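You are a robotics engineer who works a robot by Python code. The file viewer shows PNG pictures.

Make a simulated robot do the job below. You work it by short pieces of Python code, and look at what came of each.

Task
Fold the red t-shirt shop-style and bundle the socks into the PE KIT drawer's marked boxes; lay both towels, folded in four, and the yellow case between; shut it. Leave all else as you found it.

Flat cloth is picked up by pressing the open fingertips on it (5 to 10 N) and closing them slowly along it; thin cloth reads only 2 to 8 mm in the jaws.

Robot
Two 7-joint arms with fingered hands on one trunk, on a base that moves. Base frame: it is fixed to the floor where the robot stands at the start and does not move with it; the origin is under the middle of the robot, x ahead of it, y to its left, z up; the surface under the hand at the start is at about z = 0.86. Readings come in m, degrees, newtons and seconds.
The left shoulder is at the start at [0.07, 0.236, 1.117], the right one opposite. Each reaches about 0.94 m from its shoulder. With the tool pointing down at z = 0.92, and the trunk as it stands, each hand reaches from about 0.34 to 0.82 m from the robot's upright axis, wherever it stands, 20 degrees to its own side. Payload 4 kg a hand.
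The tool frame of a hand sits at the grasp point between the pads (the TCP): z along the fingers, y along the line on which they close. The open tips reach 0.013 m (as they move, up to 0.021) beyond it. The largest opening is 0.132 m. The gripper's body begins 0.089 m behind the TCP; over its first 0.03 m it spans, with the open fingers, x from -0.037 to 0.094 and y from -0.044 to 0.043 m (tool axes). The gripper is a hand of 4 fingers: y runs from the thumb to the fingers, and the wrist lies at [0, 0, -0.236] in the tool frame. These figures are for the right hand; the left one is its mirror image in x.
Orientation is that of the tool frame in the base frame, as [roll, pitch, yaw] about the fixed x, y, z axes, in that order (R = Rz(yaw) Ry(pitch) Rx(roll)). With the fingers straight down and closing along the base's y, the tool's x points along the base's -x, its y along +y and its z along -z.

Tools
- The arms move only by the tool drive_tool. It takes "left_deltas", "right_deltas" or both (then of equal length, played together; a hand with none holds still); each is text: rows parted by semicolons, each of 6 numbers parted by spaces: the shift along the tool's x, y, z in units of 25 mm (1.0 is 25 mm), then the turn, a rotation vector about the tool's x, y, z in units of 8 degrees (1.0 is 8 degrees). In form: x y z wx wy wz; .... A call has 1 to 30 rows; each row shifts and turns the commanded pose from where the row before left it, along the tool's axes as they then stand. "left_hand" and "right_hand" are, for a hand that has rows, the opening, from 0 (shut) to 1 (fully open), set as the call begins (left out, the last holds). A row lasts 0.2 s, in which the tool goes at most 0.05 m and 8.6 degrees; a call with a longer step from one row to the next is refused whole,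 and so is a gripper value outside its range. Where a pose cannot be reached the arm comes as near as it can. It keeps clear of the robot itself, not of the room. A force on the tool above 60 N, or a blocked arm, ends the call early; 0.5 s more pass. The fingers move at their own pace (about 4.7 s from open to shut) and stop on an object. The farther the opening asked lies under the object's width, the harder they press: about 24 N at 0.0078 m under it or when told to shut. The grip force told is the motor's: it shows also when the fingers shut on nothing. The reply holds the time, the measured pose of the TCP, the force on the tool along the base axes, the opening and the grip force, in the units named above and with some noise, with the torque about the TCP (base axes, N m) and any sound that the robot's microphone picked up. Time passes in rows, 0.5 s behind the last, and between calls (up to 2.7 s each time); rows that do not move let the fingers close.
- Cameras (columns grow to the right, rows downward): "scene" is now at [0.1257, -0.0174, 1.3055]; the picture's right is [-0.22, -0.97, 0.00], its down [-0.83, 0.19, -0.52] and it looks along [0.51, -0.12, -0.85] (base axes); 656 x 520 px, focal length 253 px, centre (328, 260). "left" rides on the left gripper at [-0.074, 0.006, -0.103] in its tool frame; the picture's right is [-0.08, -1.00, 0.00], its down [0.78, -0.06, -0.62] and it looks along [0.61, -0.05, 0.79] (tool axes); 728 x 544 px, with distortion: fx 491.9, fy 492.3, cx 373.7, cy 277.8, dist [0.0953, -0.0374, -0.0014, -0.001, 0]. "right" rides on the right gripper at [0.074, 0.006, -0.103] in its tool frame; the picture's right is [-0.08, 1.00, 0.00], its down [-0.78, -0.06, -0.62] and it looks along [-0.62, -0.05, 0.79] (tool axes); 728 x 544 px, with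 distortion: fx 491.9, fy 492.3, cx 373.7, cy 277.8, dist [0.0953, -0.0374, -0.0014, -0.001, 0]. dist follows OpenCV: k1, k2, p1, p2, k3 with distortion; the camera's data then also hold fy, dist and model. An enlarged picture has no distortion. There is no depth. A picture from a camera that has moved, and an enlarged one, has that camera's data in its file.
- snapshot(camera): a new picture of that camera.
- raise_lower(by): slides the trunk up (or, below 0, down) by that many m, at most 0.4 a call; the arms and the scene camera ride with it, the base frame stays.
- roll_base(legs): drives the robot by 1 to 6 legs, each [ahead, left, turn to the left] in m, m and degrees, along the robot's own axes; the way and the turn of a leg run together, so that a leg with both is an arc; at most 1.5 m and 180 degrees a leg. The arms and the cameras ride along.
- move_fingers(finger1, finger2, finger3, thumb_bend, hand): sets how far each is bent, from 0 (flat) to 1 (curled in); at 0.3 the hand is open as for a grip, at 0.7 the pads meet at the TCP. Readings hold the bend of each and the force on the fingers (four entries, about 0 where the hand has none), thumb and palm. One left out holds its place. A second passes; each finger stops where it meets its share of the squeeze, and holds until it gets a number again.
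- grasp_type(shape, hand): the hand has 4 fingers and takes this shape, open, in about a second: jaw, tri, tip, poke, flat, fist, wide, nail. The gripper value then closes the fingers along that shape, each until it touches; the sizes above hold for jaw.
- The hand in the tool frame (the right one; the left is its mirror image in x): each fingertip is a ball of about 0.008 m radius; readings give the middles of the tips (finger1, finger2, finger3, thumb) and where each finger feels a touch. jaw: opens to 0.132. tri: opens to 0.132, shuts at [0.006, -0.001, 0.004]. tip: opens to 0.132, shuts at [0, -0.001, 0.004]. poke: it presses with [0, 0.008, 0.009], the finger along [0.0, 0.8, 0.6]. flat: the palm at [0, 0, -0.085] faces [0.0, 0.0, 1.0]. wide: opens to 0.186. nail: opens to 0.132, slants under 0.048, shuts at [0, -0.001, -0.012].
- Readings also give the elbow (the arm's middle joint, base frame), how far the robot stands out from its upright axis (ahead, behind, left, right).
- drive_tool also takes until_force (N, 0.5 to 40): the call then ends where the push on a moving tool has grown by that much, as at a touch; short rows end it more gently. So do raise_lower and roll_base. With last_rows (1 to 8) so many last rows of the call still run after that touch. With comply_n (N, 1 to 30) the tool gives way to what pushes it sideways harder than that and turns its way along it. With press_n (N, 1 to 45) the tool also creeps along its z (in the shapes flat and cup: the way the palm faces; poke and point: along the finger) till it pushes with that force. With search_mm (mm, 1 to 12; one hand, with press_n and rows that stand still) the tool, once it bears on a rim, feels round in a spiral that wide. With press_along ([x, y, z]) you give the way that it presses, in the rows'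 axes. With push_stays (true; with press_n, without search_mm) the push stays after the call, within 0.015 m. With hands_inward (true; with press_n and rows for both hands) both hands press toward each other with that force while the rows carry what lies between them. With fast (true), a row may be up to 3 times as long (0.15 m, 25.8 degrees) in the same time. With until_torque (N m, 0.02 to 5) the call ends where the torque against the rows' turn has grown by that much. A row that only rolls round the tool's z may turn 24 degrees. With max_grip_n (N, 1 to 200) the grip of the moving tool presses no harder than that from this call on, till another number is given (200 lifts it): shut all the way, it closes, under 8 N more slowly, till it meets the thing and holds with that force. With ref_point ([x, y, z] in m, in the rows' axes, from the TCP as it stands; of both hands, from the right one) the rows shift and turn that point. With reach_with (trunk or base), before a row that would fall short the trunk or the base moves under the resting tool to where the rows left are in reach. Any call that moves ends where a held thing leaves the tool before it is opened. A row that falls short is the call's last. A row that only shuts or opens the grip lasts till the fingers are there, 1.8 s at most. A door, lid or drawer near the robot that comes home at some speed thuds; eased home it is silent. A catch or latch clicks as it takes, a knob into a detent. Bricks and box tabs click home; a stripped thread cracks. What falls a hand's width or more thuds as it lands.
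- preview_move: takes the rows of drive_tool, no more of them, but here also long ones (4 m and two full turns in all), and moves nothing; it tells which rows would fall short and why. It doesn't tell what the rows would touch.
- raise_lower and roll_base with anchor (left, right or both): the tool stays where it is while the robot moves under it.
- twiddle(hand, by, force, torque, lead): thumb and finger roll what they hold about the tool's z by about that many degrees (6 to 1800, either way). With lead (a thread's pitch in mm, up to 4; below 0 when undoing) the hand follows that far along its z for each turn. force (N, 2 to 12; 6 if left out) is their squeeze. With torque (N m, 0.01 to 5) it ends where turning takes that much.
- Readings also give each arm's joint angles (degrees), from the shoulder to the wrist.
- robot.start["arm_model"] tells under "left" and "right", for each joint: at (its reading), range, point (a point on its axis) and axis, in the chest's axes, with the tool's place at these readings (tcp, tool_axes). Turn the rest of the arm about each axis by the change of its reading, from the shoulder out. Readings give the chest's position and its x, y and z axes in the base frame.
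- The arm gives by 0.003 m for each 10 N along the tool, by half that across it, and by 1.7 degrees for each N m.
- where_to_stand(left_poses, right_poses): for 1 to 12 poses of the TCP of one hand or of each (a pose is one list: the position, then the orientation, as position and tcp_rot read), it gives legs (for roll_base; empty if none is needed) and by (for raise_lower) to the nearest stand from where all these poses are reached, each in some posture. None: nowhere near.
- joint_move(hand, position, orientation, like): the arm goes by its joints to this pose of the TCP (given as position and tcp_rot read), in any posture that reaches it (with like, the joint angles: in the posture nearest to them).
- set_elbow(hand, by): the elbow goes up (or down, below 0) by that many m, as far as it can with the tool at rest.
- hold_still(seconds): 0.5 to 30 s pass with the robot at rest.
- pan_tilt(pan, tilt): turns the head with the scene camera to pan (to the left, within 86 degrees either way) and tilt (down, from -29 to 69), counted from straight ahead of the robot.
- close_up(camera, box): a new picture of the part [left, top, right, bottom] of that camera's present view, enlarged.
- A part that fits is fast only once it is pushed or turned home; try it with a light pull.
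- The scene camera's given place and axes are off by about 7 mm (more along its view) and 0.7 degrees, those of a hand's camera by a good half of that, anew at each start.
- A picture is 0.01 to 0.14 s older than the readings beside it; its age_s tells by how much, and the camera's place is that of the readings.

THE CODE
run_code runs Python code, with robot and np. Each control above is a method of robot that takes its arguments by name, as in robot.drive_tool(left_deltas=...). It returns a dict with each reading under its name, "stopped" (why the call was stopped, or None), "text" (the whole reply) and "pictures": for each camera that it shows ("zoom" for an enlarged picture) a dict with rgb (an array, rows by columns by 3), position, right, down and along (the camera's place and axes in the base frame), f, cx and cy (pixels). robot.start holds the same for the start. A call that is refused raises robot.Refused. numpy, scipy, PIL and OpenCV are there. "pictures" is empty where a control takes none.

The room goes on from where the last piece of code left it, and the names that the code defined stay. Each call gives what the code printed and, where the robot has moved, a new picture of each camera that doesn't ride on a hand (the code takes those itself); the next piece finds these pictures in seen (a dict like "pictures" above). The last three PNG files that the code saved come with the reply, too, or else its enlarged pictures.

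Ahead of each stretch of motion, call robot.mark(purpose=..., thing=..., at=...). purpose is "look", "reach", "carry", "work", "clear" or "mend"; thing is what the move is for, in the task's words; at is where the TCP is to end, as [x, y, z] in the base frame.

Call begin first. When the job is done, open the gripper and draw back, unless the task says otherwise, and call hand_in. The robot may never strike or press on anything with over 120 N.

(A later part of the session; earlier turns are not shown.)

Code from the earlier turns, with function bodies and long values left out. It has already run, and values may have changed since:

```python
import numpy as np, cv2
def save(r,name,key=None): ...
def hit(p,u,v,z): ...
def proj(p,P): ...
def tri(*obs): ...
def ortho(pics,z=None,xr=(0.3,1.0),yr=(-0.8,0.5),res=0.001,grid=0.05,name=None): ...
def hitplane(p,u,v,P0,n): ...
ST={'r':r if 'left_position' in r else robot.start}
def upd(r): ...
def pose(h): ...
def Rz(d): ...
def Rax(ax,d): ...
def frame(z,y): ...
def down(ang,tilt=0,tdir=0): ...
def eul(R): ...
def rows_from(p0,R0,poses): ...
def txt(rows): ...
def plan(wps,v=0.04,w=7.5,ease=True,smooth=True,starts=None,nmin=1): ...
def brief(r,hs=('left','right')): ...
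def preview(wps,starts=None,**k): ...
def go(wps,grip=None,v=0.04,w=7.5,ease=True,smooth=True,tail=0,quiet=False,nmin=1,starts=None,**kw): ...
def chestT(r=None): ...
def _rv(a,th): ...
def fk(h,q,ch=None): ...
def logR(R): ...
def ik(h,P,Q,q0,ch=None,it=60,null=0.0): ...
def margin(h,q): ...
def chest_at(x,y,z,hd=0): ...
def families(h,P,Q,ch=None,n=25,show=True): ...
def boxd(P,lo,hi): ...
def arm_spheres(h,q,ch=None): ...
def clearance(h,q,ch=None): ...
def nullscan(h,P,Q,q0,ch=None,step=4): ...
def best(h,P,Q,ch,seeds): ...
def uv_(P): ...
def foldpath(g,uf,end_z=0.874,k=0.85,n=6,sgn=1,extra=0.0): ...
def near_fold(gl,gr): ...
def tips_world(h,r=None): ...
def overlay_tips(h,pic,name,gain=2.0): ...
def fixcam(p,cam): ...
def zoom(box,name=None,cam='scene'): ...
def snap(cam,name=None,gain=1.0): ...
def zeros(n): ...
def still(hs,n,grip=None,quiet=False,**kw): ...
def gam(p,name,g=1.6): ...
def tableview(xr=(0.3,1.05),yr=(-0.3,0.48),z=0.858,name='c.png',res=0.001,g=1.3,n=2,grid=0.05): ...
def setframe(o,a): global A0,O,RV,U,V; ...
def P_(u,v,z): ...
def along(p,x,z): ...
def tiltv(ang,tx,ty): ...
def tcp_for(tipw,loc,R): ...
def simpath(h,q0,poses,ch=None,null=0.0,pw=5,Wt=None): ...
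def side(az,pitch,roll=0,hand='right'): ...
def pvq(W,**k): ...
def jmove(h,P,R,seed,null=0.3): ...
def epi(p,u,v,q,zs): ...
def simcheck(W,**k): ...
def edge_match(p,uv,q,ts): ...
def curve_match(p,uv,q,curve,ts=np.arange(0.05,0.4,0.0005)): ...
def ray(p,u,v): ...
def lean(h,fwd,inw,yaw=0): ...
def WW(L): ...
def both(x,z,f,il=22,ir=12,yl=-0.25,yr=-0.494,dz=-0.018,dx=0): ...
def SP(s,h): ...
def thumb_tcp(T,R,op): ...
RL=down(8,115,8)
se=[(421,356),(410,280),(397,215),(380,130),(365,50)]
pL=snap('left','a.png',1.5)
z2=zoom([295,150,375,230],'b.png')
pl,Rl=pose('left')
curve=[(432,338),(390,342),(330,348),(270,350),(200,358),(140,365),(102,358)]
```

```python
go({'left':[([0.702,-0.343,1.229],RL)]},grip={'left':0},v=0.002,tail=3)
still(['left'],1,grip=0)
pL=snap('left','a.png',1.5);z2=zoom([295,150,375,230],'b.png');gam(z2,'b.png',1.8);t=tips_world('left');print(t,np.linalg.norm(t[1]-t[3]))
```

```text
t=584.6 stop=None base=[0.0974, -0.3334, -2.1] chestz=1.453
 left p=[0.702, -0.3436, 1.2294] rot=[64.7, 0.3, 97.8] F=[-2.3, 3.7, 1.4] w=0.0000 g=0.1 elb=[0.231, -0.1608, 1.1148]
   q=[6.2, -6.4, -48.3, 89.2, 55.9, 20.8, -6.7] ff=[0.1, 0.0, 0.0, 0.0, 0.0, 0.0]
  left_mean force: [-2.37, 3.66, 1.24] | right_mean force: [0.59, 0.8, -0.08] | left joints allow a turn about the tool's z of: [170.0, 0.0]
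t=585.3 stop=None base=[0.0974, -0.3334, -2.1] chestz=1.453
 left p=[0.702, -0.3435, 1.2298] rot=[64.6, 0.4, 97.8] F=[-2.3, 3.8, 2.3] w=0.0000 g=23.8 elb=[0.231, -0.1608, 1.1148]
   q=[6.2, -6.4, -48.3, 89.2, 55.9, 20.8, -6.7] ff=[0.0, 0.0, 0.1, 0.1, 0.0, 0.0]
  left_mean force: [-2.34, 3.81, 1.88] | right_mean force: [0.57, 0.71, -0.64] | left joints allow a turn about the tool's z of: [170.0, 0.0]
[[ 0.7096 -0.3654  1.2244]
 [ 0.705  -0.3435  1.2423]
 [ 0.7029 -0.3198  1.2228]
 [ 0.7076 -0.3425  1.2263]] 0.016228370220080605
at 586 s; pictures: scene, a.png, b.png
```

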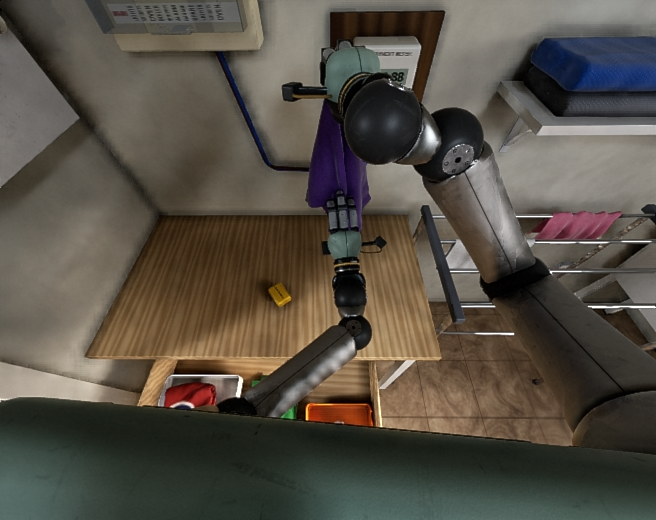

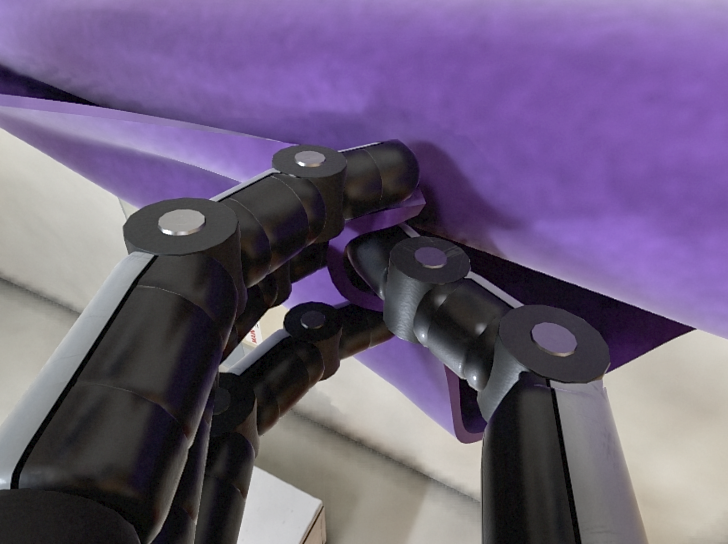

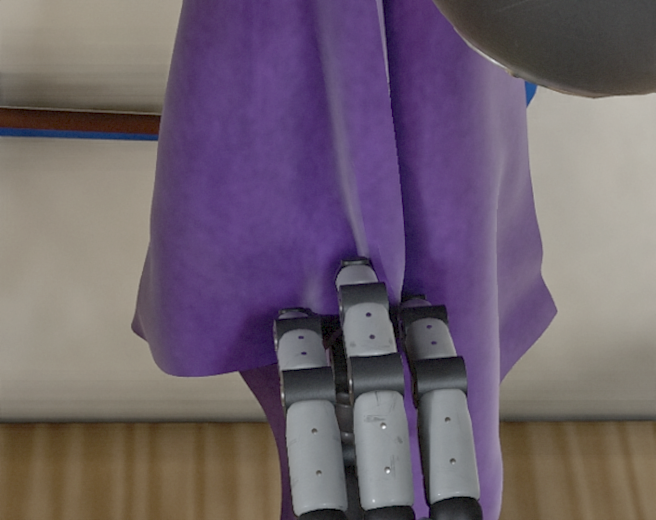

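```python
W={'left':[([0.715,-0.315,1.255],lean('left',100,-2)),([0.74,-0.28,1.275],lean('left',74,12)),([0.775,-0.252,1.275],lean('left',50,22))],
   'right':[([0.735,-0.405,1.475],down(10,78,10)),([0.755,-0.475,1.41],down(10,68,10)),([0.775,-0.492,1.278],lean('right',52,8))]}
simcheck(W,v=0.025,w=5)
```

```text
left end q [ 28. -23.  12. 114. -11. -92.  -9.] elbow [ 0.35 -0.23  1.18] min margin 0 clear 0.255 back
right end q [ 28. -12.   4. 114. -27. -90.  17.] elbow [ 0.35 -0.5   1.17] min margin 6 clear 0.208 rack
hand gap [0.247 0.247 0.235 0.24 ]
left hand would fall short: row 14 (row 14: the arm would meet the robot's body; short by 0.004 m and 2.0 degrees; another posture of the arm reaches the last pose; with reach_with the robot looks for a place from which the rows a
at 589 s; pictures: scene
```

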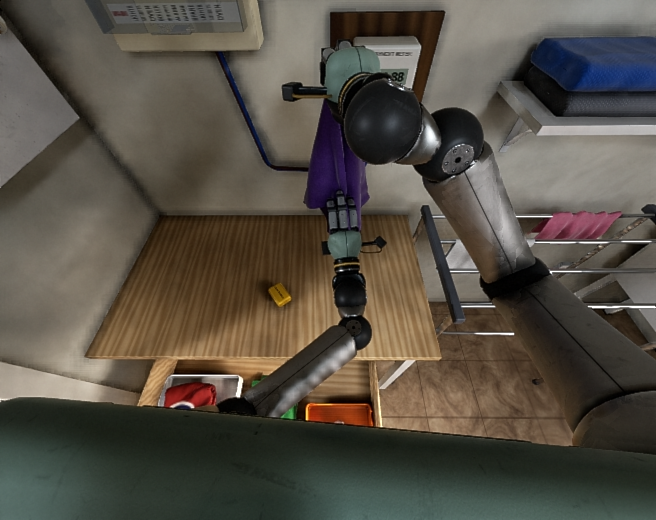

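```python
for l1,l2,l3 in ((-6,0,8),(-4,5,14),(5,20,30),(10,30,35),(-8,-5,0)):
    W={'left':[([0.715,-0.315,1.255],lean('left',100,l1)),([0.74,-0.28,1.275],lean('left',74,l2)),([0.775,-0.252,1.275],lean('left',50,l3))],
       'right':[([0.735,-0.405,1.475],down(10,78,10)),([0.755,-0.475,1.41],down(10,68,10)),([0.775,-0.492,1.278],lean('right',52,8))]}
    print(l1,l2,l3,pvq(W,v=0.025,w=5)[:140])
```

```text
-6 0 8 left hand would fall short: row 13, 14, 15, 16 (row 13: the arm would meet the robot's body; short by 0.006 m and 3.0 degrees; another postu
-4 5 14 every row is in reach
5 20 30 every row is in reach
10 30 35 every row is in reach
-8 -5 0 left hand would fall short: row 12, 13, 14, 15, 16 (row 12: the arm would meet the robot's body; short by 0.008 m and 5.0 degrees; another p
at 590 s; pictures: scene
```

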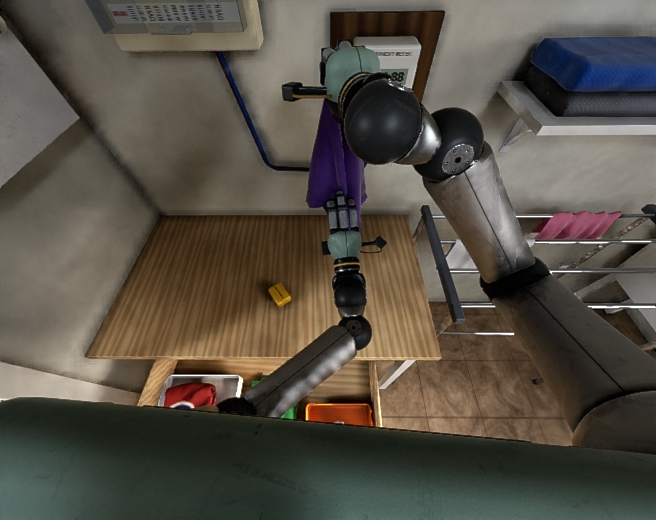

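```python
W={'left':[([0.715,-0.315,1.255],lean('left',100,5)),([0.74,-0.28,1.275],lean('left',74,20)),([0.775,-0.252,1.275],lean('left',50,26))],
   'right':[([0.735,-0.405,1.475],down(10,78,10)),([0.755,-0.475,1.41],down(10,68,10)),([0.775,-0.492,1.278],lean('right',52,8))]}
t=pvq(W,v=0.025,w=5);print(t)
robot.mark(purpose='work',thing='purple towel: spread it between both hands',at=[0.775,-0.492,1.278])
if t.startswith('every'):
    go(W,v=0.025,w=5,tail=2)
    pL=snap('left','a.png',1.4);pR=snap('right','b.png',1.8); z2=zoom([260,120,460,300],'c.png'); gam(z2,'c.png',1.7)
```

```text
every row is in reach
t=595.4 stop=None base=[0.0975, -0.3334, -2.1] chestz=1.453
 left p=[0.7747, -0.2518, 1.2748] rot=[127.4, 16.4, 70.0] F=[0.0, 3.5, -0.2] w=0.0000 g=24.4 elb=[0.4281, 0.0151, 1.2398]
   q=[44.0, 21.9, -14.8, 107.4, -84.5, -48.1, 107.5] ff=[0.0, 0.1, 0.0, 0.0, 0.0, 0.1]
 right p=[0.7745, -0.4908, 1.2786] rot=[127.9, -5.0, 96.3] F=[0.4, 1.1, 0.2] w=0.0000 g=24.1 elb=[0.3421, -0.5241, 1.16]
   q=[26.7, -7.9, -6.0, 115.3, 6.8, -90.5, -5.9] ff=[0.0, 0.0, 0.0, 0.0, 0.1, 0.1]
  left_mean force: [0.04, 3.33, 0.04] | right_mean force: [0.44, 0.98, 0.16] | left joints allow a turn about the tool's z of: [300.0, -60.0] | right joints allow a turn about the tool's z of: [230.0, -80.0]
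at 596 s; pictures: scene, a.png, b.png, c.png
```

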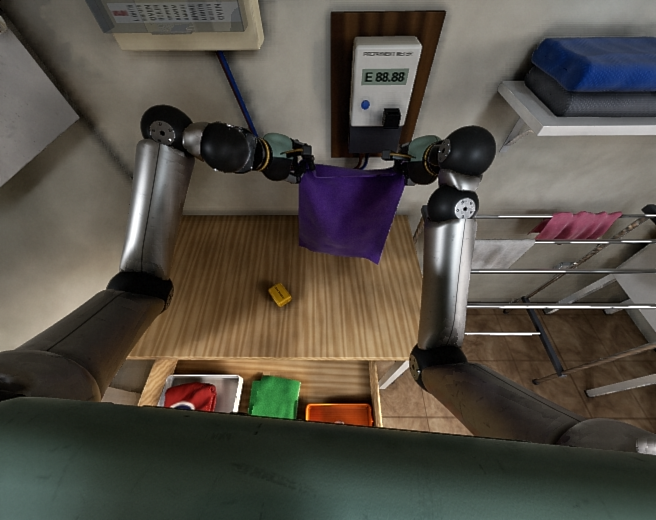

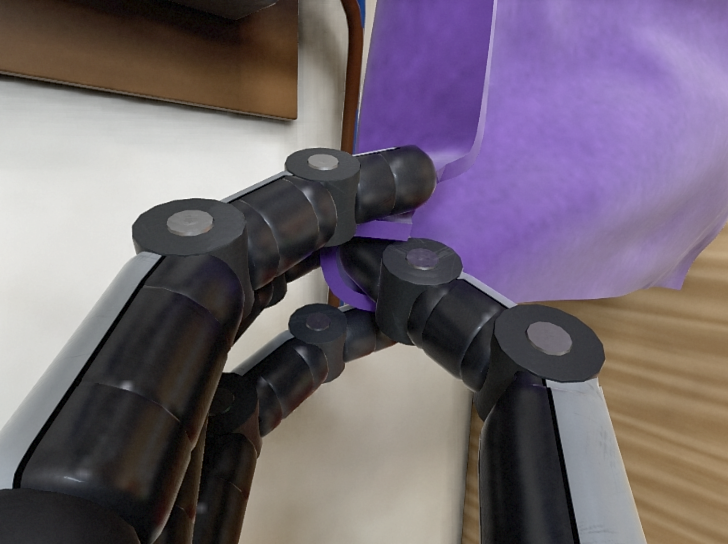

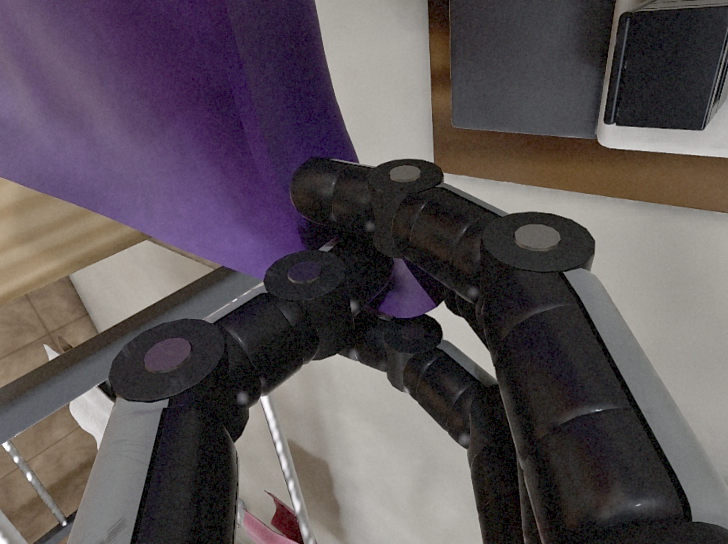

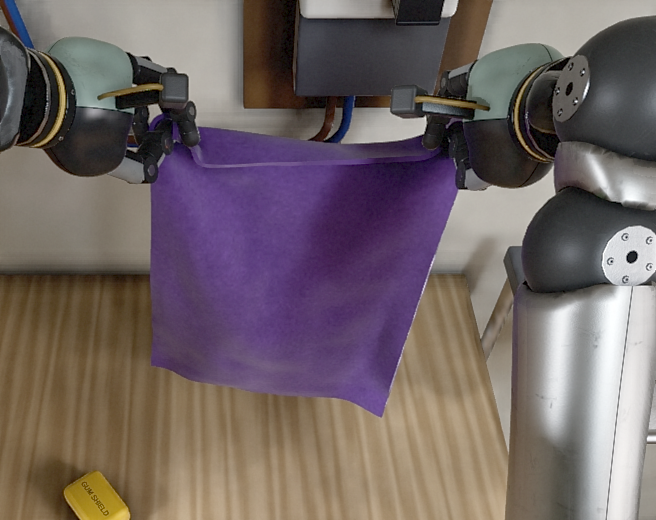

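```python
for h in ('left','right'):
    r=upd(robot.move_fingers(finger1=0.66,finger3=0.66,finger2=0.8,thumb_bend=0.8,hand=h))
brief(r,['left','right'])
pL=snap('left','a.png',1.4);pR=snap('right','b.png',1.8); z2=zoom([260,120,460,300],'c.png'); gam(z2,'c.png',1.7)
print(tips_world('left'),tips_world('right'))
```

```text
t=599.6 stop=None base=[0.0974, -0.3334, -2.1] chestz=1.453
 left p=[0.7744, -0.2523, 1.2745] rot=[127.4, 16.4, 70.0] F=[0.2, 3.6, -0.1] w=0.0135 g=0.2 elb=[0.4281, 0.0151, 1.2398]
   q=[43.9, 21.8, -14.8, 107.5, -84.5, -48.1, 107.6] ff=[0.0, 0.1, 0.0, 0.0, 0.0, 0.0]
 right p=[0.7745, -0.4909, 1.2785] rot=[127.9, -5.0, 96.3] F=[0.5, 0.8, 0.2] w=0.0135 g=0.0 elb=[0.3421, -0.5241, 1.16]
   q=[26.8, -8.0, -6.0, 115.3, 6.8, -90.5, -6.0] ff=[0.0, 0.0, 0.0, 0.0, 0.0, 0.0]
  left_mean force: [0.13, 3.61, -0.12] | right_mean force: [0.42, 0.91, 0.29]
[[ 0.7794 -0.2751  1.2884]
 [ 0.788  -0.2552  1.2812]
 [ 0.7939 -0.234   1.2755]
 [ 0.7722 -0.2518  1.2735]] [[ 0.7843 -0.4666  1.2881]
 [ 0.7894 -0.49    1.2849]
 [ 0.7904 -0.5126  1.2838]
 [ 0.7726 -0.4905  1.2782]]
at 600 s; pictures: scene, a.png, b.png, c.png
```

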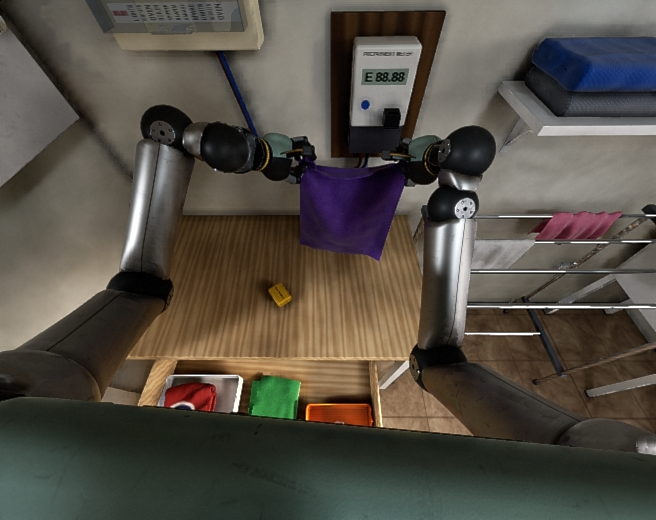

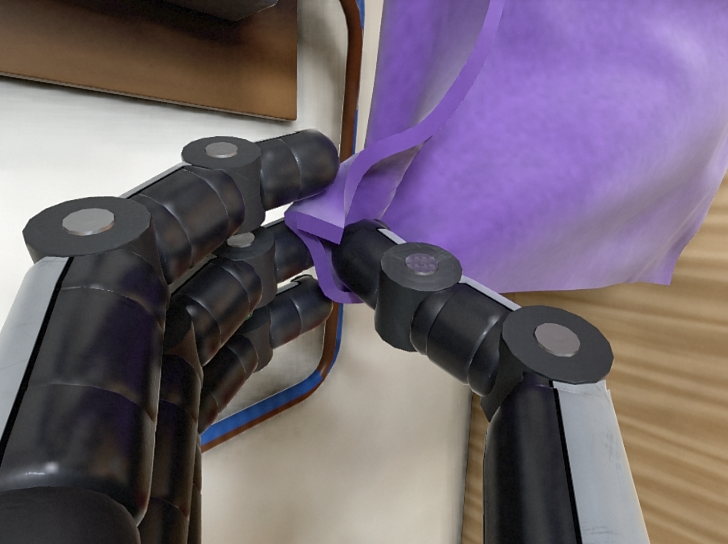

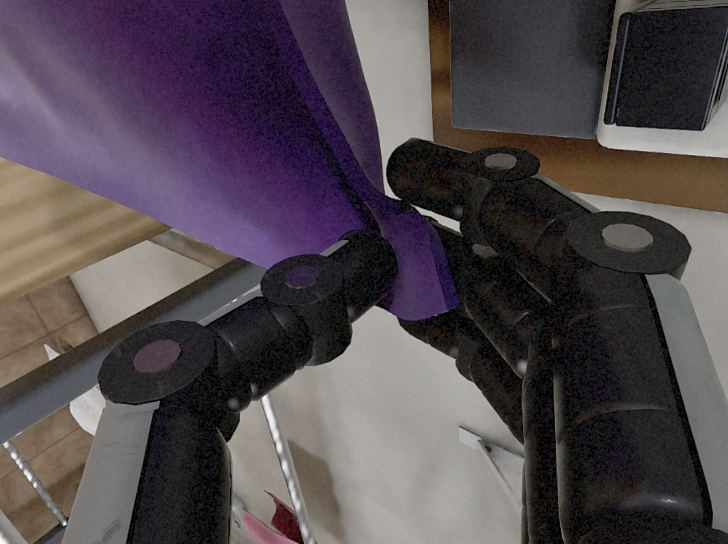

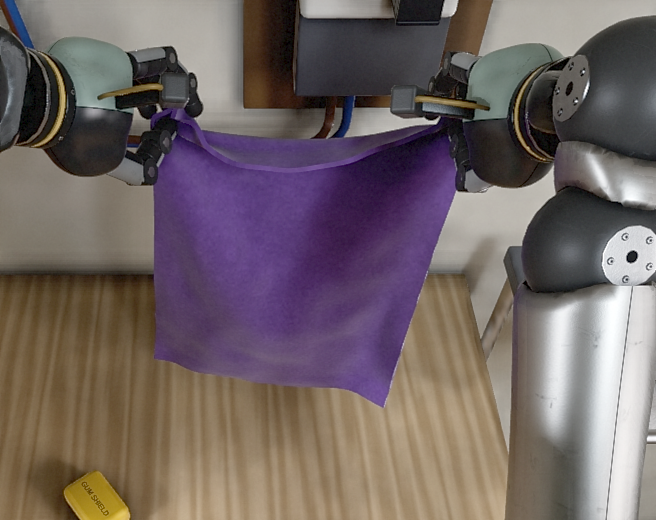

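```python
print('BL',tri((pL,669,285),(z2,156,359)))
o,d=ray(z2,384,406)
for z in (0.88,0.89,0.90,0.91):print(np.round(hit(z2,384,406,z),3),np.linalg.norm(hit(z2,384,406,z)-[0.781,-0.49,1.281]).round(3))
def both(x,z,f,il=24,ir=8,yl=-0.247,yr=-0.50,dz=-0.004,dx=0):
    return ([x+dx,yl,z+dz],lean('left',f,il)),([x,yr,z],lean('right',f,ir))
L=[both(0.81,1.275,50),both(0.80,1.252,48),both(0.725,1.236,46),both(0.665,1.188,44),both(0.555,1.05,35)]
simcheck(WW(L),v=0.018,w=4)
L3=L+[both(0.63,1.03,26),both(0.70,0.98,18),both(0.74,0.89,4)]
print(pvq(WW(L3),v=0.018,w=4))
```

```text
BL (array([ 0.8075, -0.1973,  0.9108]), [0.0007, 0.0007])
[ 0.77 -0.49  0.88] 0.401
[ 0.763 -0.488  0.89 ] 0.391
[ 0.756 -0.486  0.9  ] 0.382
[ 0.749 -0.484  0.91 ] 0.372
left end q [ 16.  51. -45. 131. -41. -49. 105.] elbow [0.27 0.16 1.23] min margin 4 clear 0.148 cab
right end q [-17.  -7. -10. 133.  20. -81. -21.] elbow [ 0.09 -0.51  1.12] min margin 10 clear 0.165 rack
hand gap [0.242 0.253 0.242 0.253]
every row is in reach
every row is in reach
at 601 s; pictures: scene
```

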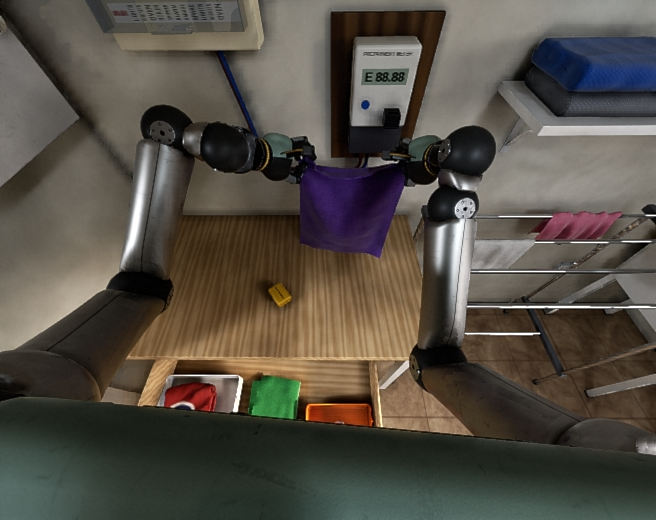

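```python
def both(x,z,f,il=24,ir=8,yl=-0.251,yr=-0.504,dz=-0.018,dx=0):
    return ([x+dx,yl,z+dz],lean('left',f,il)),([x,yr,z],lean('right',f,ir))
L=[both(0.81,1.275,50),both(0.80,1.251,48),both(0.725,1.234,46),both(0.665,1.187,44),both(0.535,1.035,34)]
t=pvq(WW(L),v=0.018,w=4);print(t)
robot.mark(purpose='work',thing='purple towel: lay it flat and fold it in half',at=[0.535,-0.504,1.035])
if t.startswith('every'):
    go(WW(L),v=0.018,w=4)
    pL=snap('left','a.png',1.4);pR=snap('right','b.png',1.8); z2=zoom([260,190,460,360],'c.png'); gam(z2,'c.png',1.6)
```

```text
right hand would fall short: row 25 (row 25: the arm would meet the robot's body; short by 0.009 m and 0.0 degrees; another posture of the arm reaches the last pose; with reach_with the robot looks for a place from which the rows
at 601 s; pictures: scene
```

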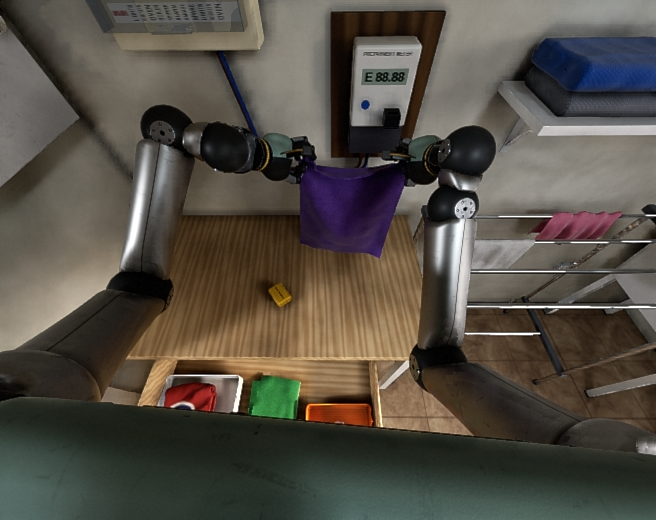

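```python
L=[both(0.815,1.275,50),both(0.808,1.251,48),both(0.735,1.234,46),both(0.675,1.187,42),both(0.548,1.035,26)]
t=pvq(WW(L),v=0.018,w=4);print(t)
robot.mark(purpose='work',thing='purple towel: lay it flat and fold it in half',at=[0.548,-0.504,1.035])
if t.startswith('every'):
    go(WW(L),v=0.018,w=4)
    pL=snap('left','a.png',1.4);pR=snap('right','b.png',1.8); z2=zoom([260,190,460,360],'c.png'); gam(z2,'c.png',1.6)
```

```text
every row is in reach
t=607.0 stop=None base=[0.0974, -0.3334, -2.1] chestz=1.453
 left p=[0.5478, -0.25, 1.0167] rot=[151.5, 21.5, 78.7] F=[0.7, 2.0, 0.4] w=0.0135 g=0.0 elb=[0.2779, 0.1279, 1.2071]
   q=[15.4, 44.4, -38.9, 125.3, -57.7, -45.7, 114.7] ff=[0.1, 0.0, 0.0, 0.1, 0.1, 0.1]
 right p=[0.5486, -0.5041, 1.0352] rot=[153.7, -6.9, 93.5] F=[0.4, 1.2, 0.4] w=0.0138 g=0.2 elb=[0.1112, -0.5269, 1.11]
   q=[-13.3, -5.9, -6.5, 130.3, 6.6, -91.4, -7.3] ff=[0.1, 0.1, 0.0, 0.0, 0.0, 0.0]
  left joints allow a turn about the tool's z of: [300.0, -70.0] | right joints allow a turn about the tool's z of: [210.0, -30.0]
at 607 s; pictures: scene, a.png, b.png, c.png
```

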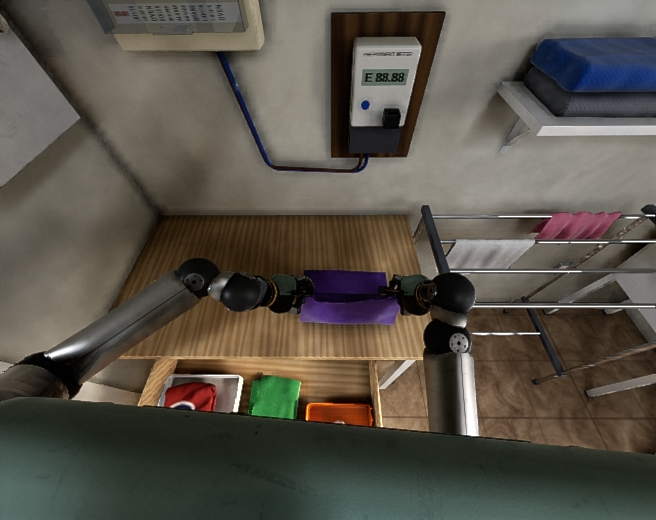

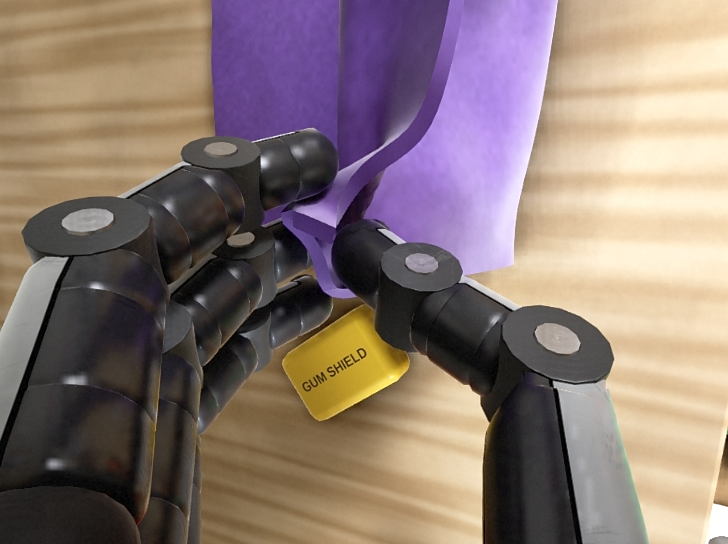

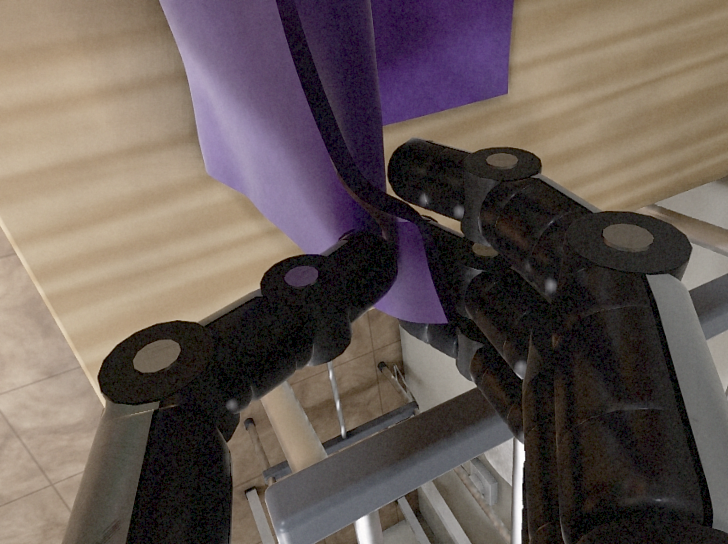

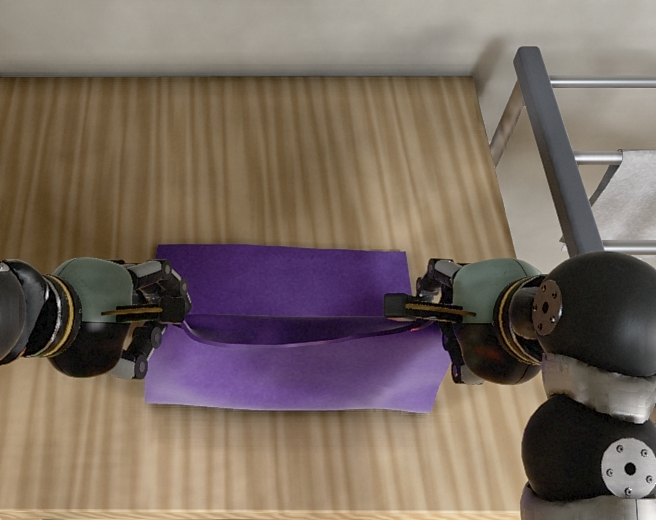

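```python
FL=hit(z2,159,245,0.863);FR=hit(z2,405,251,0.863);print(FL,FR,np.linalg.norm(FL-FR),tri((z2,405,251),(pR,508,93)))
print('mid far',hit(z2,280,246,0.863),'right edge',hit(pR,386,124,0.863))
print('bend',tri((z2,145,402),(pL,514,264)),tri((z2,432,412),(pR,208,172)))
print(tips_world('left'),tips_world('right'))
```

```text
[ 0.725  -0.2171  0.863 ] [ 0.7312 -0.5118  0.863 ] 0.29480921741681265 (array([ 0.741 , -0.5151,  0.8477]), [0.0003, 0.0003])
mid far [ 0.7308 -0.3624  0.863 ] right edge [ 0.6388 -0.515   0.863 ]
bend (array([ 0.5289, -0.2226,  0.8606]), [0.0004, 0.0004]) (array([ 0.5312, -0.5229,  0.8652]), [0.0008, 0.0008])
[[ 0.5581 -0.2729  1.0269]
 [ 0.5629 -0.2528  1.0174]
 [ 0.5659 -0.2314  1.0104]
 [ 0.5453 -0.2495  1.0167]] [[ 0.5616 -0.4798  1.0395]
 [ 0.5642 -0.503   1.0354]
 [ 0.5654 -0.5259  1.034 ]
 [ 0.5468 -0.5037  1.0357]]
at 607 s; pictures: none, as the robot has not moved
```

```python
W={'left':[([0.595,-0.246,1.008],lean('left',20,22)),([0.64,-0.241,0.975],lean('left',12,20)),([0.671,-0.238,0.932],lean('left',5,17)),([0.683,-0.237,0.892],lean('left',0,14))],
   'right':[([0.60,-0.501,1.025],lean('right',22,8)),([0.652,-0.497,0.988],lean('right',14,8)),([0.688,-0.494,0.938],lean('right',6,8)),([0.703,-0.493,0.891],lean('right',0,6))]}
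t=pvq(W,v=0.018,w=4);print(t)
robot.mark(purpose='work',thing='purple towel: lay it flat and fold it in half',at=[0.703,-0.493,0.891])
if t.startswith('every'):
    go(W,v=0.018,w=4)
    pL=snap('left','a.png',1.4);pR=snap('right','b.png',1.8); z2=zoom([270,220,430,350],'c.png'); gam(z2,'c.png',1.6)
```

```text
every row is in reach
t=610.6 stop=None base=[0.0975, -0.3334, -2.1] chestz=1.453
 left p=[0.6829, -0.2367, 0.892] rot=[-180.0, 13.9, 89.7] F=[0.6, -0.2, 0.4] w=0.0135 g=0.1 elb=[0.443, -0.0118, 1.2452]
   q=[48.7, 20.2, -56.5, 57.1, -72.6, -27.0, 109.5] ff=[0.1, 0.1, 0.0, 0.0, 0.0, 0.1]
 right p=[0.7029, -0.4924, 0.8914] rot=[179.7, -6.2, 90.0] F=[0.1, 1.4, 0.8] w=0.0138 g=0.1 elb=[0.339, -0.5279, 1.1579]
   q=[26.0, -7.7, -1.5, 64.2, 7.5, -89.7, -4.9] ff=[0.1, 0.0, 0.0, 0.0, 0.0, 0.0]
  left joints allow a turn about the tool's z of: [330.0, -150.0] | right joints allow a turn about the tool's z of: [110.0, -320.0]
at 611 s; pictures: scene, a.png, b.png, c.png
```

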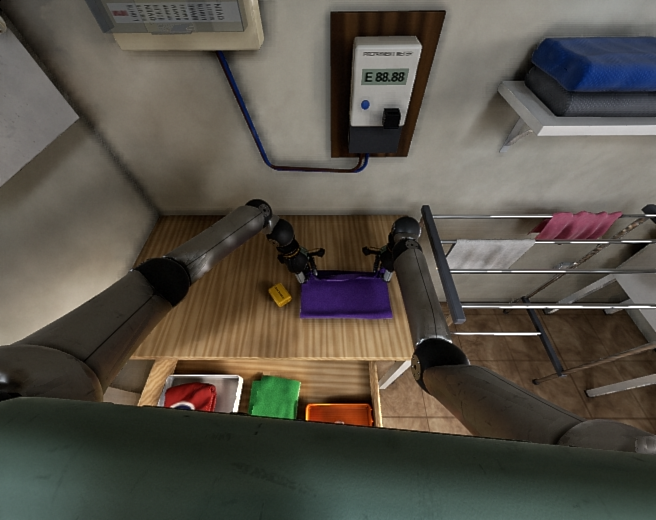

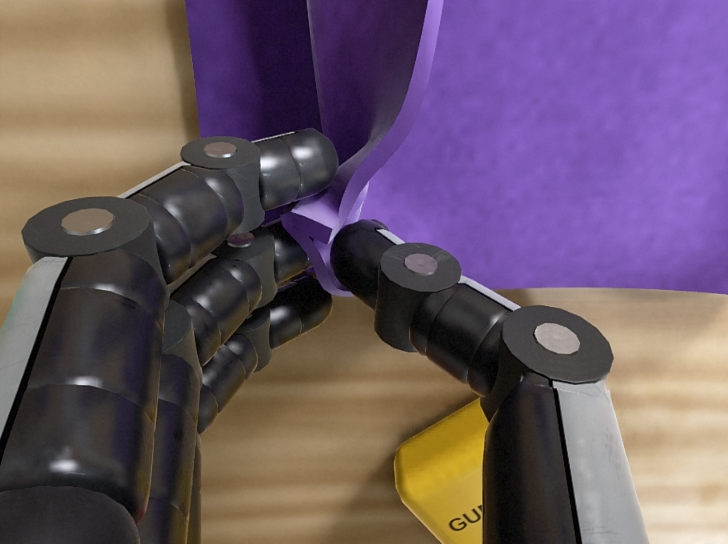

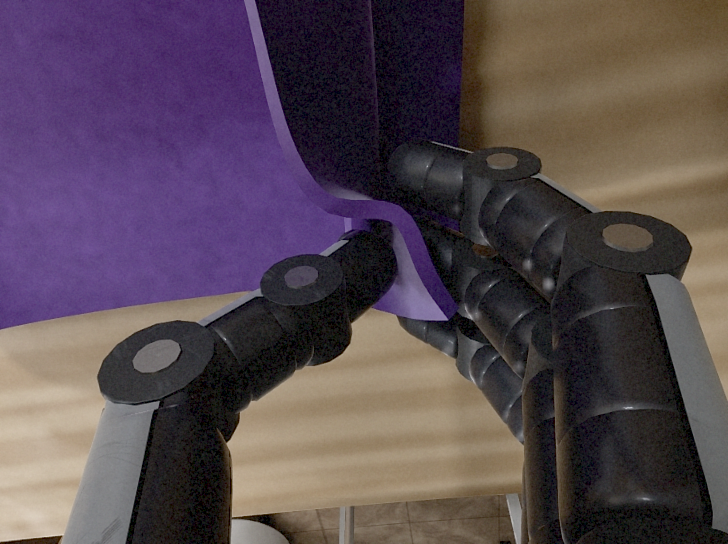

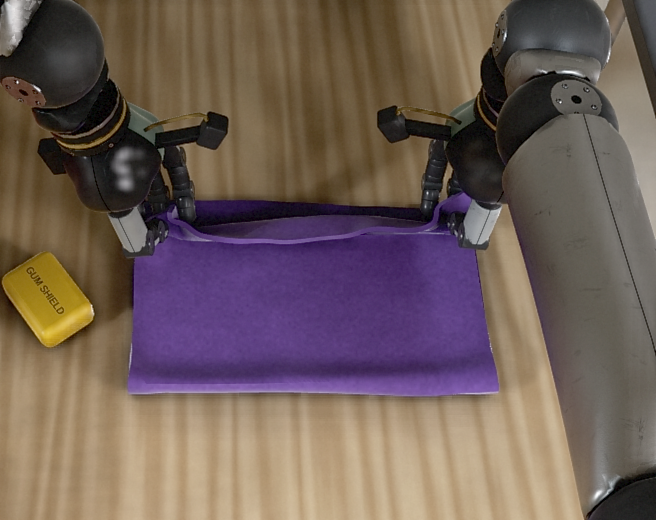

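```python
print('fold',hit(z2,129,392,0.868),hit(z2,498,391,0.868),'far',hit(z2,200,201,0.865),hit(z2,418,209,0.865))
RLs=lean('left',0,7);RRs=lean('right',0,4)
W={'left':[([0.69,-0.243,0.886],RLs),([0.73,-0.247,0.886],RLs),([0.755,-0.247,0.889],RLs),([0.755,-0.24,0.93],lean('left',8,7))],
   'right':[([0.708,-0.487,0.886],RRs),([0.738,-0.483,0.886],RRs),([0.76,-0.483,0.889],RRs),([0.76,-0.488,0.93],lean('right',8,4))]}
t=pvq(W,v=0.012,w=4);print(t)
```

```text
fold [ 0.5391 -0.2226  0.868 ] [ 0.5548 -0.5205  0.868 ] far [ 0.7264 -0.2665  0.865 ] [ 0.7276 -0.4653  0.865 ]
every row is in reach
at 611 s; pictures: scene
```

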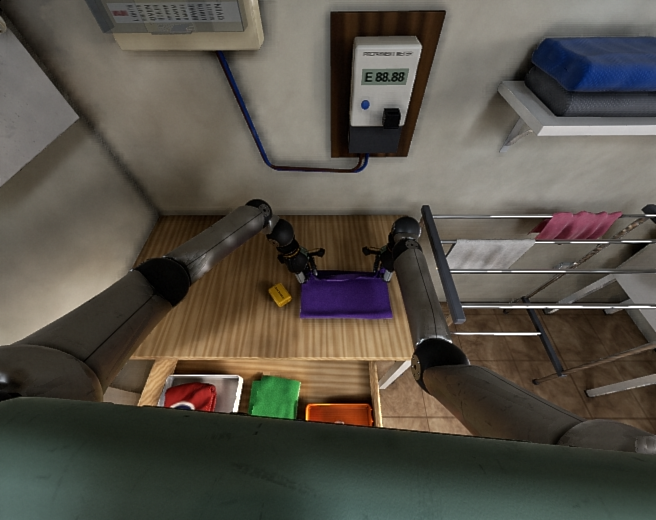

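```python
robot.mark(purpose='work',thing='purple towel: brush the folded edge flat',at=[0.76,-0.483,0.889])
still(['left','right'],1,grip=0.26,quiet=True)
r=go(W,v=0.012,w=4)
pL=snap('left','a.png',1.4);pR=snap('right','b.png',1.8); z2=zoom([270,220,430,350],'c.png'); gam(z2,'c.png',1.6)
```

```text
t=614.9 stop=None base=[0.0974, -0.3334, -2.1] chestz=1.454
 left p=[0.755, -0.2404, 0.9294] rot=[172.3, 6.9, 89.5] F=[0.4, 1.1, -0.3] w=0.0356 g=0.0 elb=[0.477, -0.043, 1.287]
   q=[58.6, 15.5, -65.2, 50.0, -68.6, -29.2, 111.2] ff=[0.1, 0.0, 0.1, 0.0, 0.1, 0.1]
 right p=[0.7602, -0.4877, 0.9295] rot=[172.3, -3.9, 90.6] F=[-0.2, 0.7, 0.2] w=0.0343 g=0.0 elb=[0.3651, -0.5289, 1.176]
   q=[31.4, -7.4, -4.5, 61.6, 8.2, -85.2, -3.3] ff=[0.0, 0.0, 0.0, 0.0, 0.0, 0.0]
  left joints allow a turn about the tool's z of: [330.0, -200.0] | right joints allow a turn about the tool's z of: [100.0, -320.0]
at 615 s; pictures: scene, a.png, b.png, c.png
```

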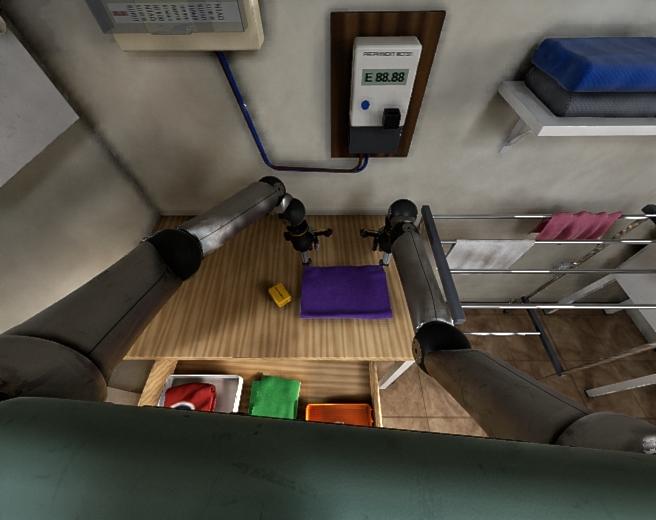

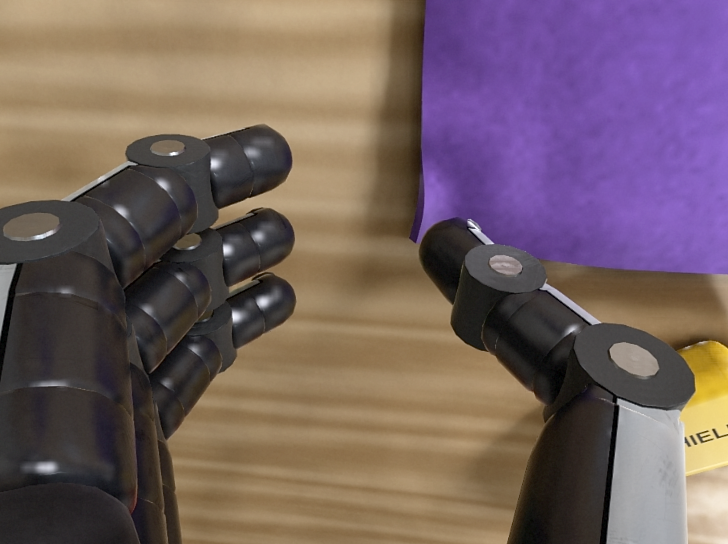

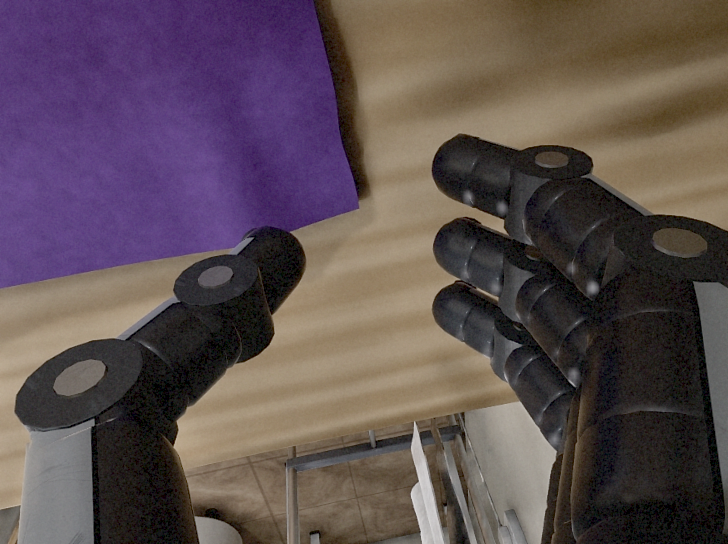

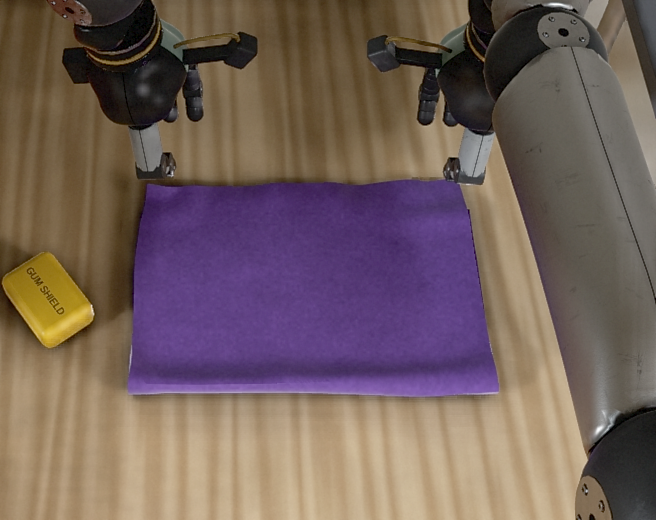

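```python
print(hit(z2,147,185,0.868),hit(z2,458,181,0.868),hit(pR,358,208,0.867),hit(pL,412,241,0.868))
ql=np.array(ST['r']['left_joint angles'])
Pp=np.array([0.64,-0.08,1.2]);Rp=down(0,58,0)
qt,e,_=ik('left',Pp,Rp,[5,15,-12,135,20,-90,-10],null=0.3);print(np.round(qt),e)
for s in np.linspace(0,1,6):
    q=ql+(qt-ql)*s;p,R,pts,_=fk('left',q);print(round(s,2),np.round(p,3),np.round(R[:,2],2),np.round(pts[3],2),clearance('left',q))
W={'left':[([0.73,-0.21,1.0],lean('left',28,4)),([0.68,-0.13,1.12],down(0,55,0)),(Pp,down(0,72,0))]}
simcheck(W,v=0.035)
```

```text
[ 0.7398 -0.2164  0.868 ] [ 0.7585 -0.5031  0.868 ] [ 0.7622 -0.5021  0.867 ] [ 0.7405 -0.2157  0.868 ]
[ -2. -23.   5. 141.  37. -75. -58.] 0.00021285677338971312
0.0 [ 0.752 -0.239  0.931] [ 0.13 -0.12 -0.98] [ 0.48 -0.04  1.29] (np.float64(0.2176655300252363), 'back')
0.2 [ 0.762 -0.449  1.016] [ 0.4  -0.47 -0.79] [ 0.44 -0.08  1.23] (np.float64(0.20893178491022404), 'rack')
0.4 [ 0.776 -0.511  1.166] [ 0.63 -0.6  -0.49] [ 0.39 -0.12  1.18] (np.float64(0.2488273776693139), 'back')
0.6 [ 0.792 -0.414  1.268] [ 0.83 -0.45 -0.32] [ 0.33 -0.16  1.15] (np.float64(0.25453086872849123), 'back')
0.8 [ 0.758 -0.237  1.264] [ 0.91 -0.2  -0.37] [ 0.26 -0.2   1.13] (np.float64(0.2968318967082499), 'back')
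1.0 [ 0.64 -0.08  1.2 ] [ 0.85  0.   -0.53] [ 0.19 -0.23  1.13] (np.float64(0.3278767333120302), 'cab')
left end q [  50.   67. -103.  139.   72.  -54.   30.] elbow [0.31 0.21 1.34] min margin 5 clear 0.096 cab
every row is in reach
at 615 s; pictures: scene
```

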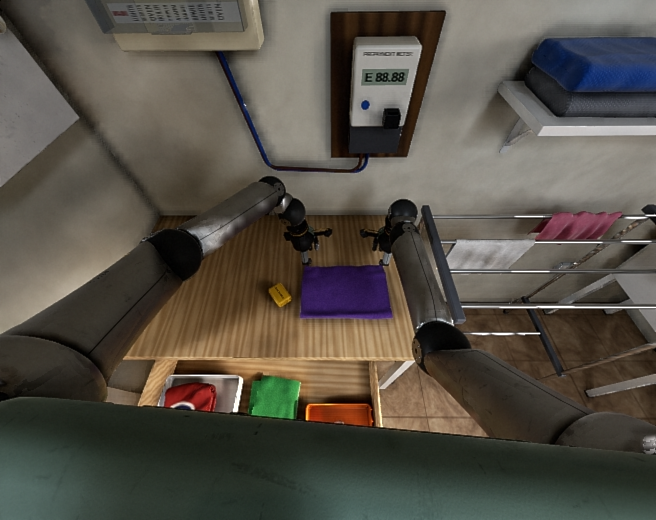

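```python
for P,R in (([0.755,-0.24,0.93],pose('left')[1]),([0.74,-0.17,1.03],down(0,38,0)),([0.70,-0.11,1.12],down(0,58,0)),([0.68,-0.10,1.16],down(0,70,0))):
    P_,S_=plan({'left':[(np.array(P),R)]})
    q0=simpath('left',ql,P_['left'],null=0.05)[-1]
    ns=nullscan('left',np.array(P),R,q0)
    print(P,np.round(q0),len(ns),[(np.round(q).astype(int).tolist(),round(float(fk('left',q)[2][3][2]),2)) for q in (ns[0],ns[len(ns)//2],ns[-1])] if ns else None,min(fk('left',q)[2][3][2] for q in ns) if ns else None)
```

```text
[0.755, -0.24, 0.93] [ 59.  15. -65.  48. -68. -29. 110.] 52 [([90, 6, -147, 63, -27, 18, 163], 1.43), ([39, 3, -12, 52, -61, -73, 71], 1.2), ([41, -22, 15, 50, 65, -68, -61], 1.23)] 1.1670675727240456
[0.74, -0.17, 1.03] [ 50.  41. -67. 100. -52. -56. 118.] 46 [([104, 22, -145, 103, -30, -34, 165], 1.51), ([22, 26, -28, 102, -41, -70, 76], 1.17), ([12, -21, 0, 100, 51, -64, -56], 1.14)] 1.1153920468073548
[0.7, -0.11, 1.12] [ 48.  63. -81. 125.   4. -63.  84.] 36 [([103, 50, -143, 125, -1, -63, 123], 1.48), ([19, 55, -48, 125, 6, -62, 63], 1.26), ([-5, -20, 9, 125, 5, -59, -25], 1.12)] 1.1048349837374514
[0.68, -0.1, 1.16] [ 48.  62. -97. 129.  58. -56.  42.] 33 [([86, 52, -145, 128, 73, -62, 54], 1.41), ([11, 55, -51, 130, 44, -52, 31], 1.24), ([-12, -20, 13, 131, -12, -47, -12], 1.13)] 1.109193977550709
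at 615 s; pictures: none, as the robot has not moved
```

```python
robot.mark(purpose='clear',thing='purple towel',at=[0.63,-0.09,1.2])
r=upd(robot.set_elbow(hand='left',by=-0.115));brief(r,['left'])
RP=down(92,16,0)
W={'left':[([0.72,-0.2,1.02],down(0,28,0)),([0.635,-0.10,1.2],down(0,52,0))],
   'right':[([0.73,-0.52,0.98],down(45,16,0)),([0.69,-0.57,1.0],RP)]}
simcheck(W,v=0.035)
```

```text
t=617.1 stop=None base=[0.0974, -0.3334, -2.1] chestz=1.453
 left p=[0.7547, -0.2409, 0.9292] rot=[172.3, 6.9, 89.2] F=[0.5, 0.9, -0.1] w=0.0356 g=0.1 elb=[0.384, -0.1269, 1.176]
   q=[31.8, -3.3, -2.2, 61.2, -40.0, -82.9, 45.5] ff=[0.0, 0.1, 0.0, 0.0, 0.0, 0.0]
left end q [  0. -18.  19. 141. -40. -86.  16.] elbow [ 0.2  -0.19  1.12] min margin 3 clear 0.219 back
right end q [ 17.  -4.   9.  94. -38. -96. -65.] elbow [ 0.29 -0.55  1.13] min margin 16 clear 0.103 rack
hand gap [0.251 0.514 0.251 0.514]
every row is in reach
at 617 s; pictures: scene
```

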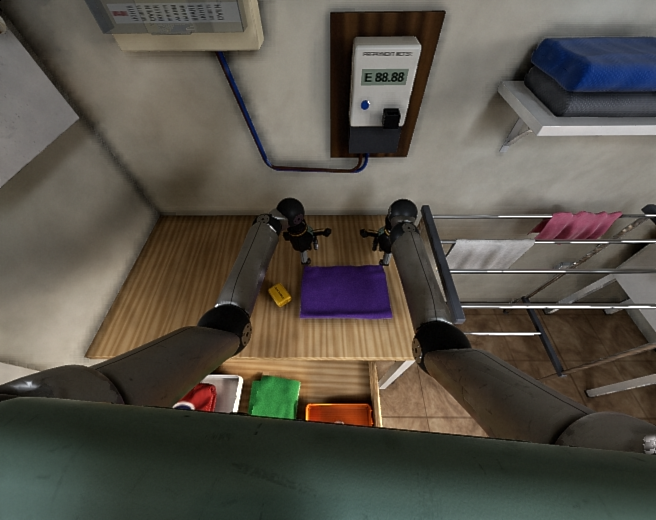

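```python
az=92.5;RG=down(az,6,az)
W={'left':[([0.72,-0.2,1.02],down(0,28,0)),([0.635,-0.10,1.2],down(0,52,0))],
   'right':[([0.72,-0.495,0.945],down(45,9,20)),([0.668,-0.497,0.935],RG)]}
t=pvq(W,v=0.035);print(t)
robot.mark(purpose='reach',thing='purple towel, right end',at=[0.668,-0.497,0.878])
if t.startswith('every'):
    go(W,grip={'right':0.35},v=0.035)
    r=upd(robot.roll_base(legs=[[-0.02,0.205,0]],anchor='right'));brief(r,['left','right'])
    pR=snap('right','b.png',1.8);tv=tableview((0.42,0.92),(-0.68,-0.08),z=0.865)
```

```text
every row is in reach
t=621.0 stop=None base=[0.0975, -0.3333, -2.1] chestz=1.453
 left p=[0.6344, -0.0998, 1.1999] rot=[128.1, -0.2, 90.1] F=[-1.0, 3.5, -0.3] w=0.0356 g=0.0 elb=[0.1819, -0.1309, 1.106]
   q=[-3.9, -6.3, 8.1, 142.0, -16.9, -85.4, 8.4] ff=[0.0, 0.0, 0.1, 0.1, 0.0, 0.0]
 right p=[0.6686, -0.4969, 0.9338] rot=[174.1, 0.1, -177.3] F=[-0.1, 0.5, 0.4] w=0.0455 g=0.1 elb=[0.32, -0.5219, 1.1479]
   q=[22.6, -9.5, 9.4, 76.1, -38.5, -100.3, -61.9] ff=[0.0, 0.1, 0.0, 0.0, 0.0, 0.0]
  left joints allow a turn about the tool's z of: [40.0, -180.0] | right joints allow a turn about the tool's z of: [330.0, -140.0]
t=629.4 stop=None base=[0.086, -0.1213, -2.3] chestz=1.453
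 left p=[0.6227, 0.1085, 1.2005] rot=[128.1, -0.3, 90.2] F=[-0.4, 3.7, -0.4] w=0.0356 g=0.0 elb=[0.1708, 0.081, 1.106]
   q=[-3.8, -5.9, 7.9, 142.1, -16.9, -85.5, 8.9] ff=[0.0, 0.0, 0.1, 0.1, 0.0, 0.1]
 right p=[0.6688, -0.4938, 0.9346] rot=[174.0, 0.1, -177.4] F=[-0.1, 0.8, 0.3] w=0.0455 g=0.1 elb=[0.3441, -0.4009, 1.1691]
   q=[30.5, 3.3, 28.9, 65.4, -43.3, -99.4, -78.3] ff=[0.0, 0.0, 0.0, 0.0, 0.1, 0.0]
at 629 s; pictures: scene, b.png, c.png
```

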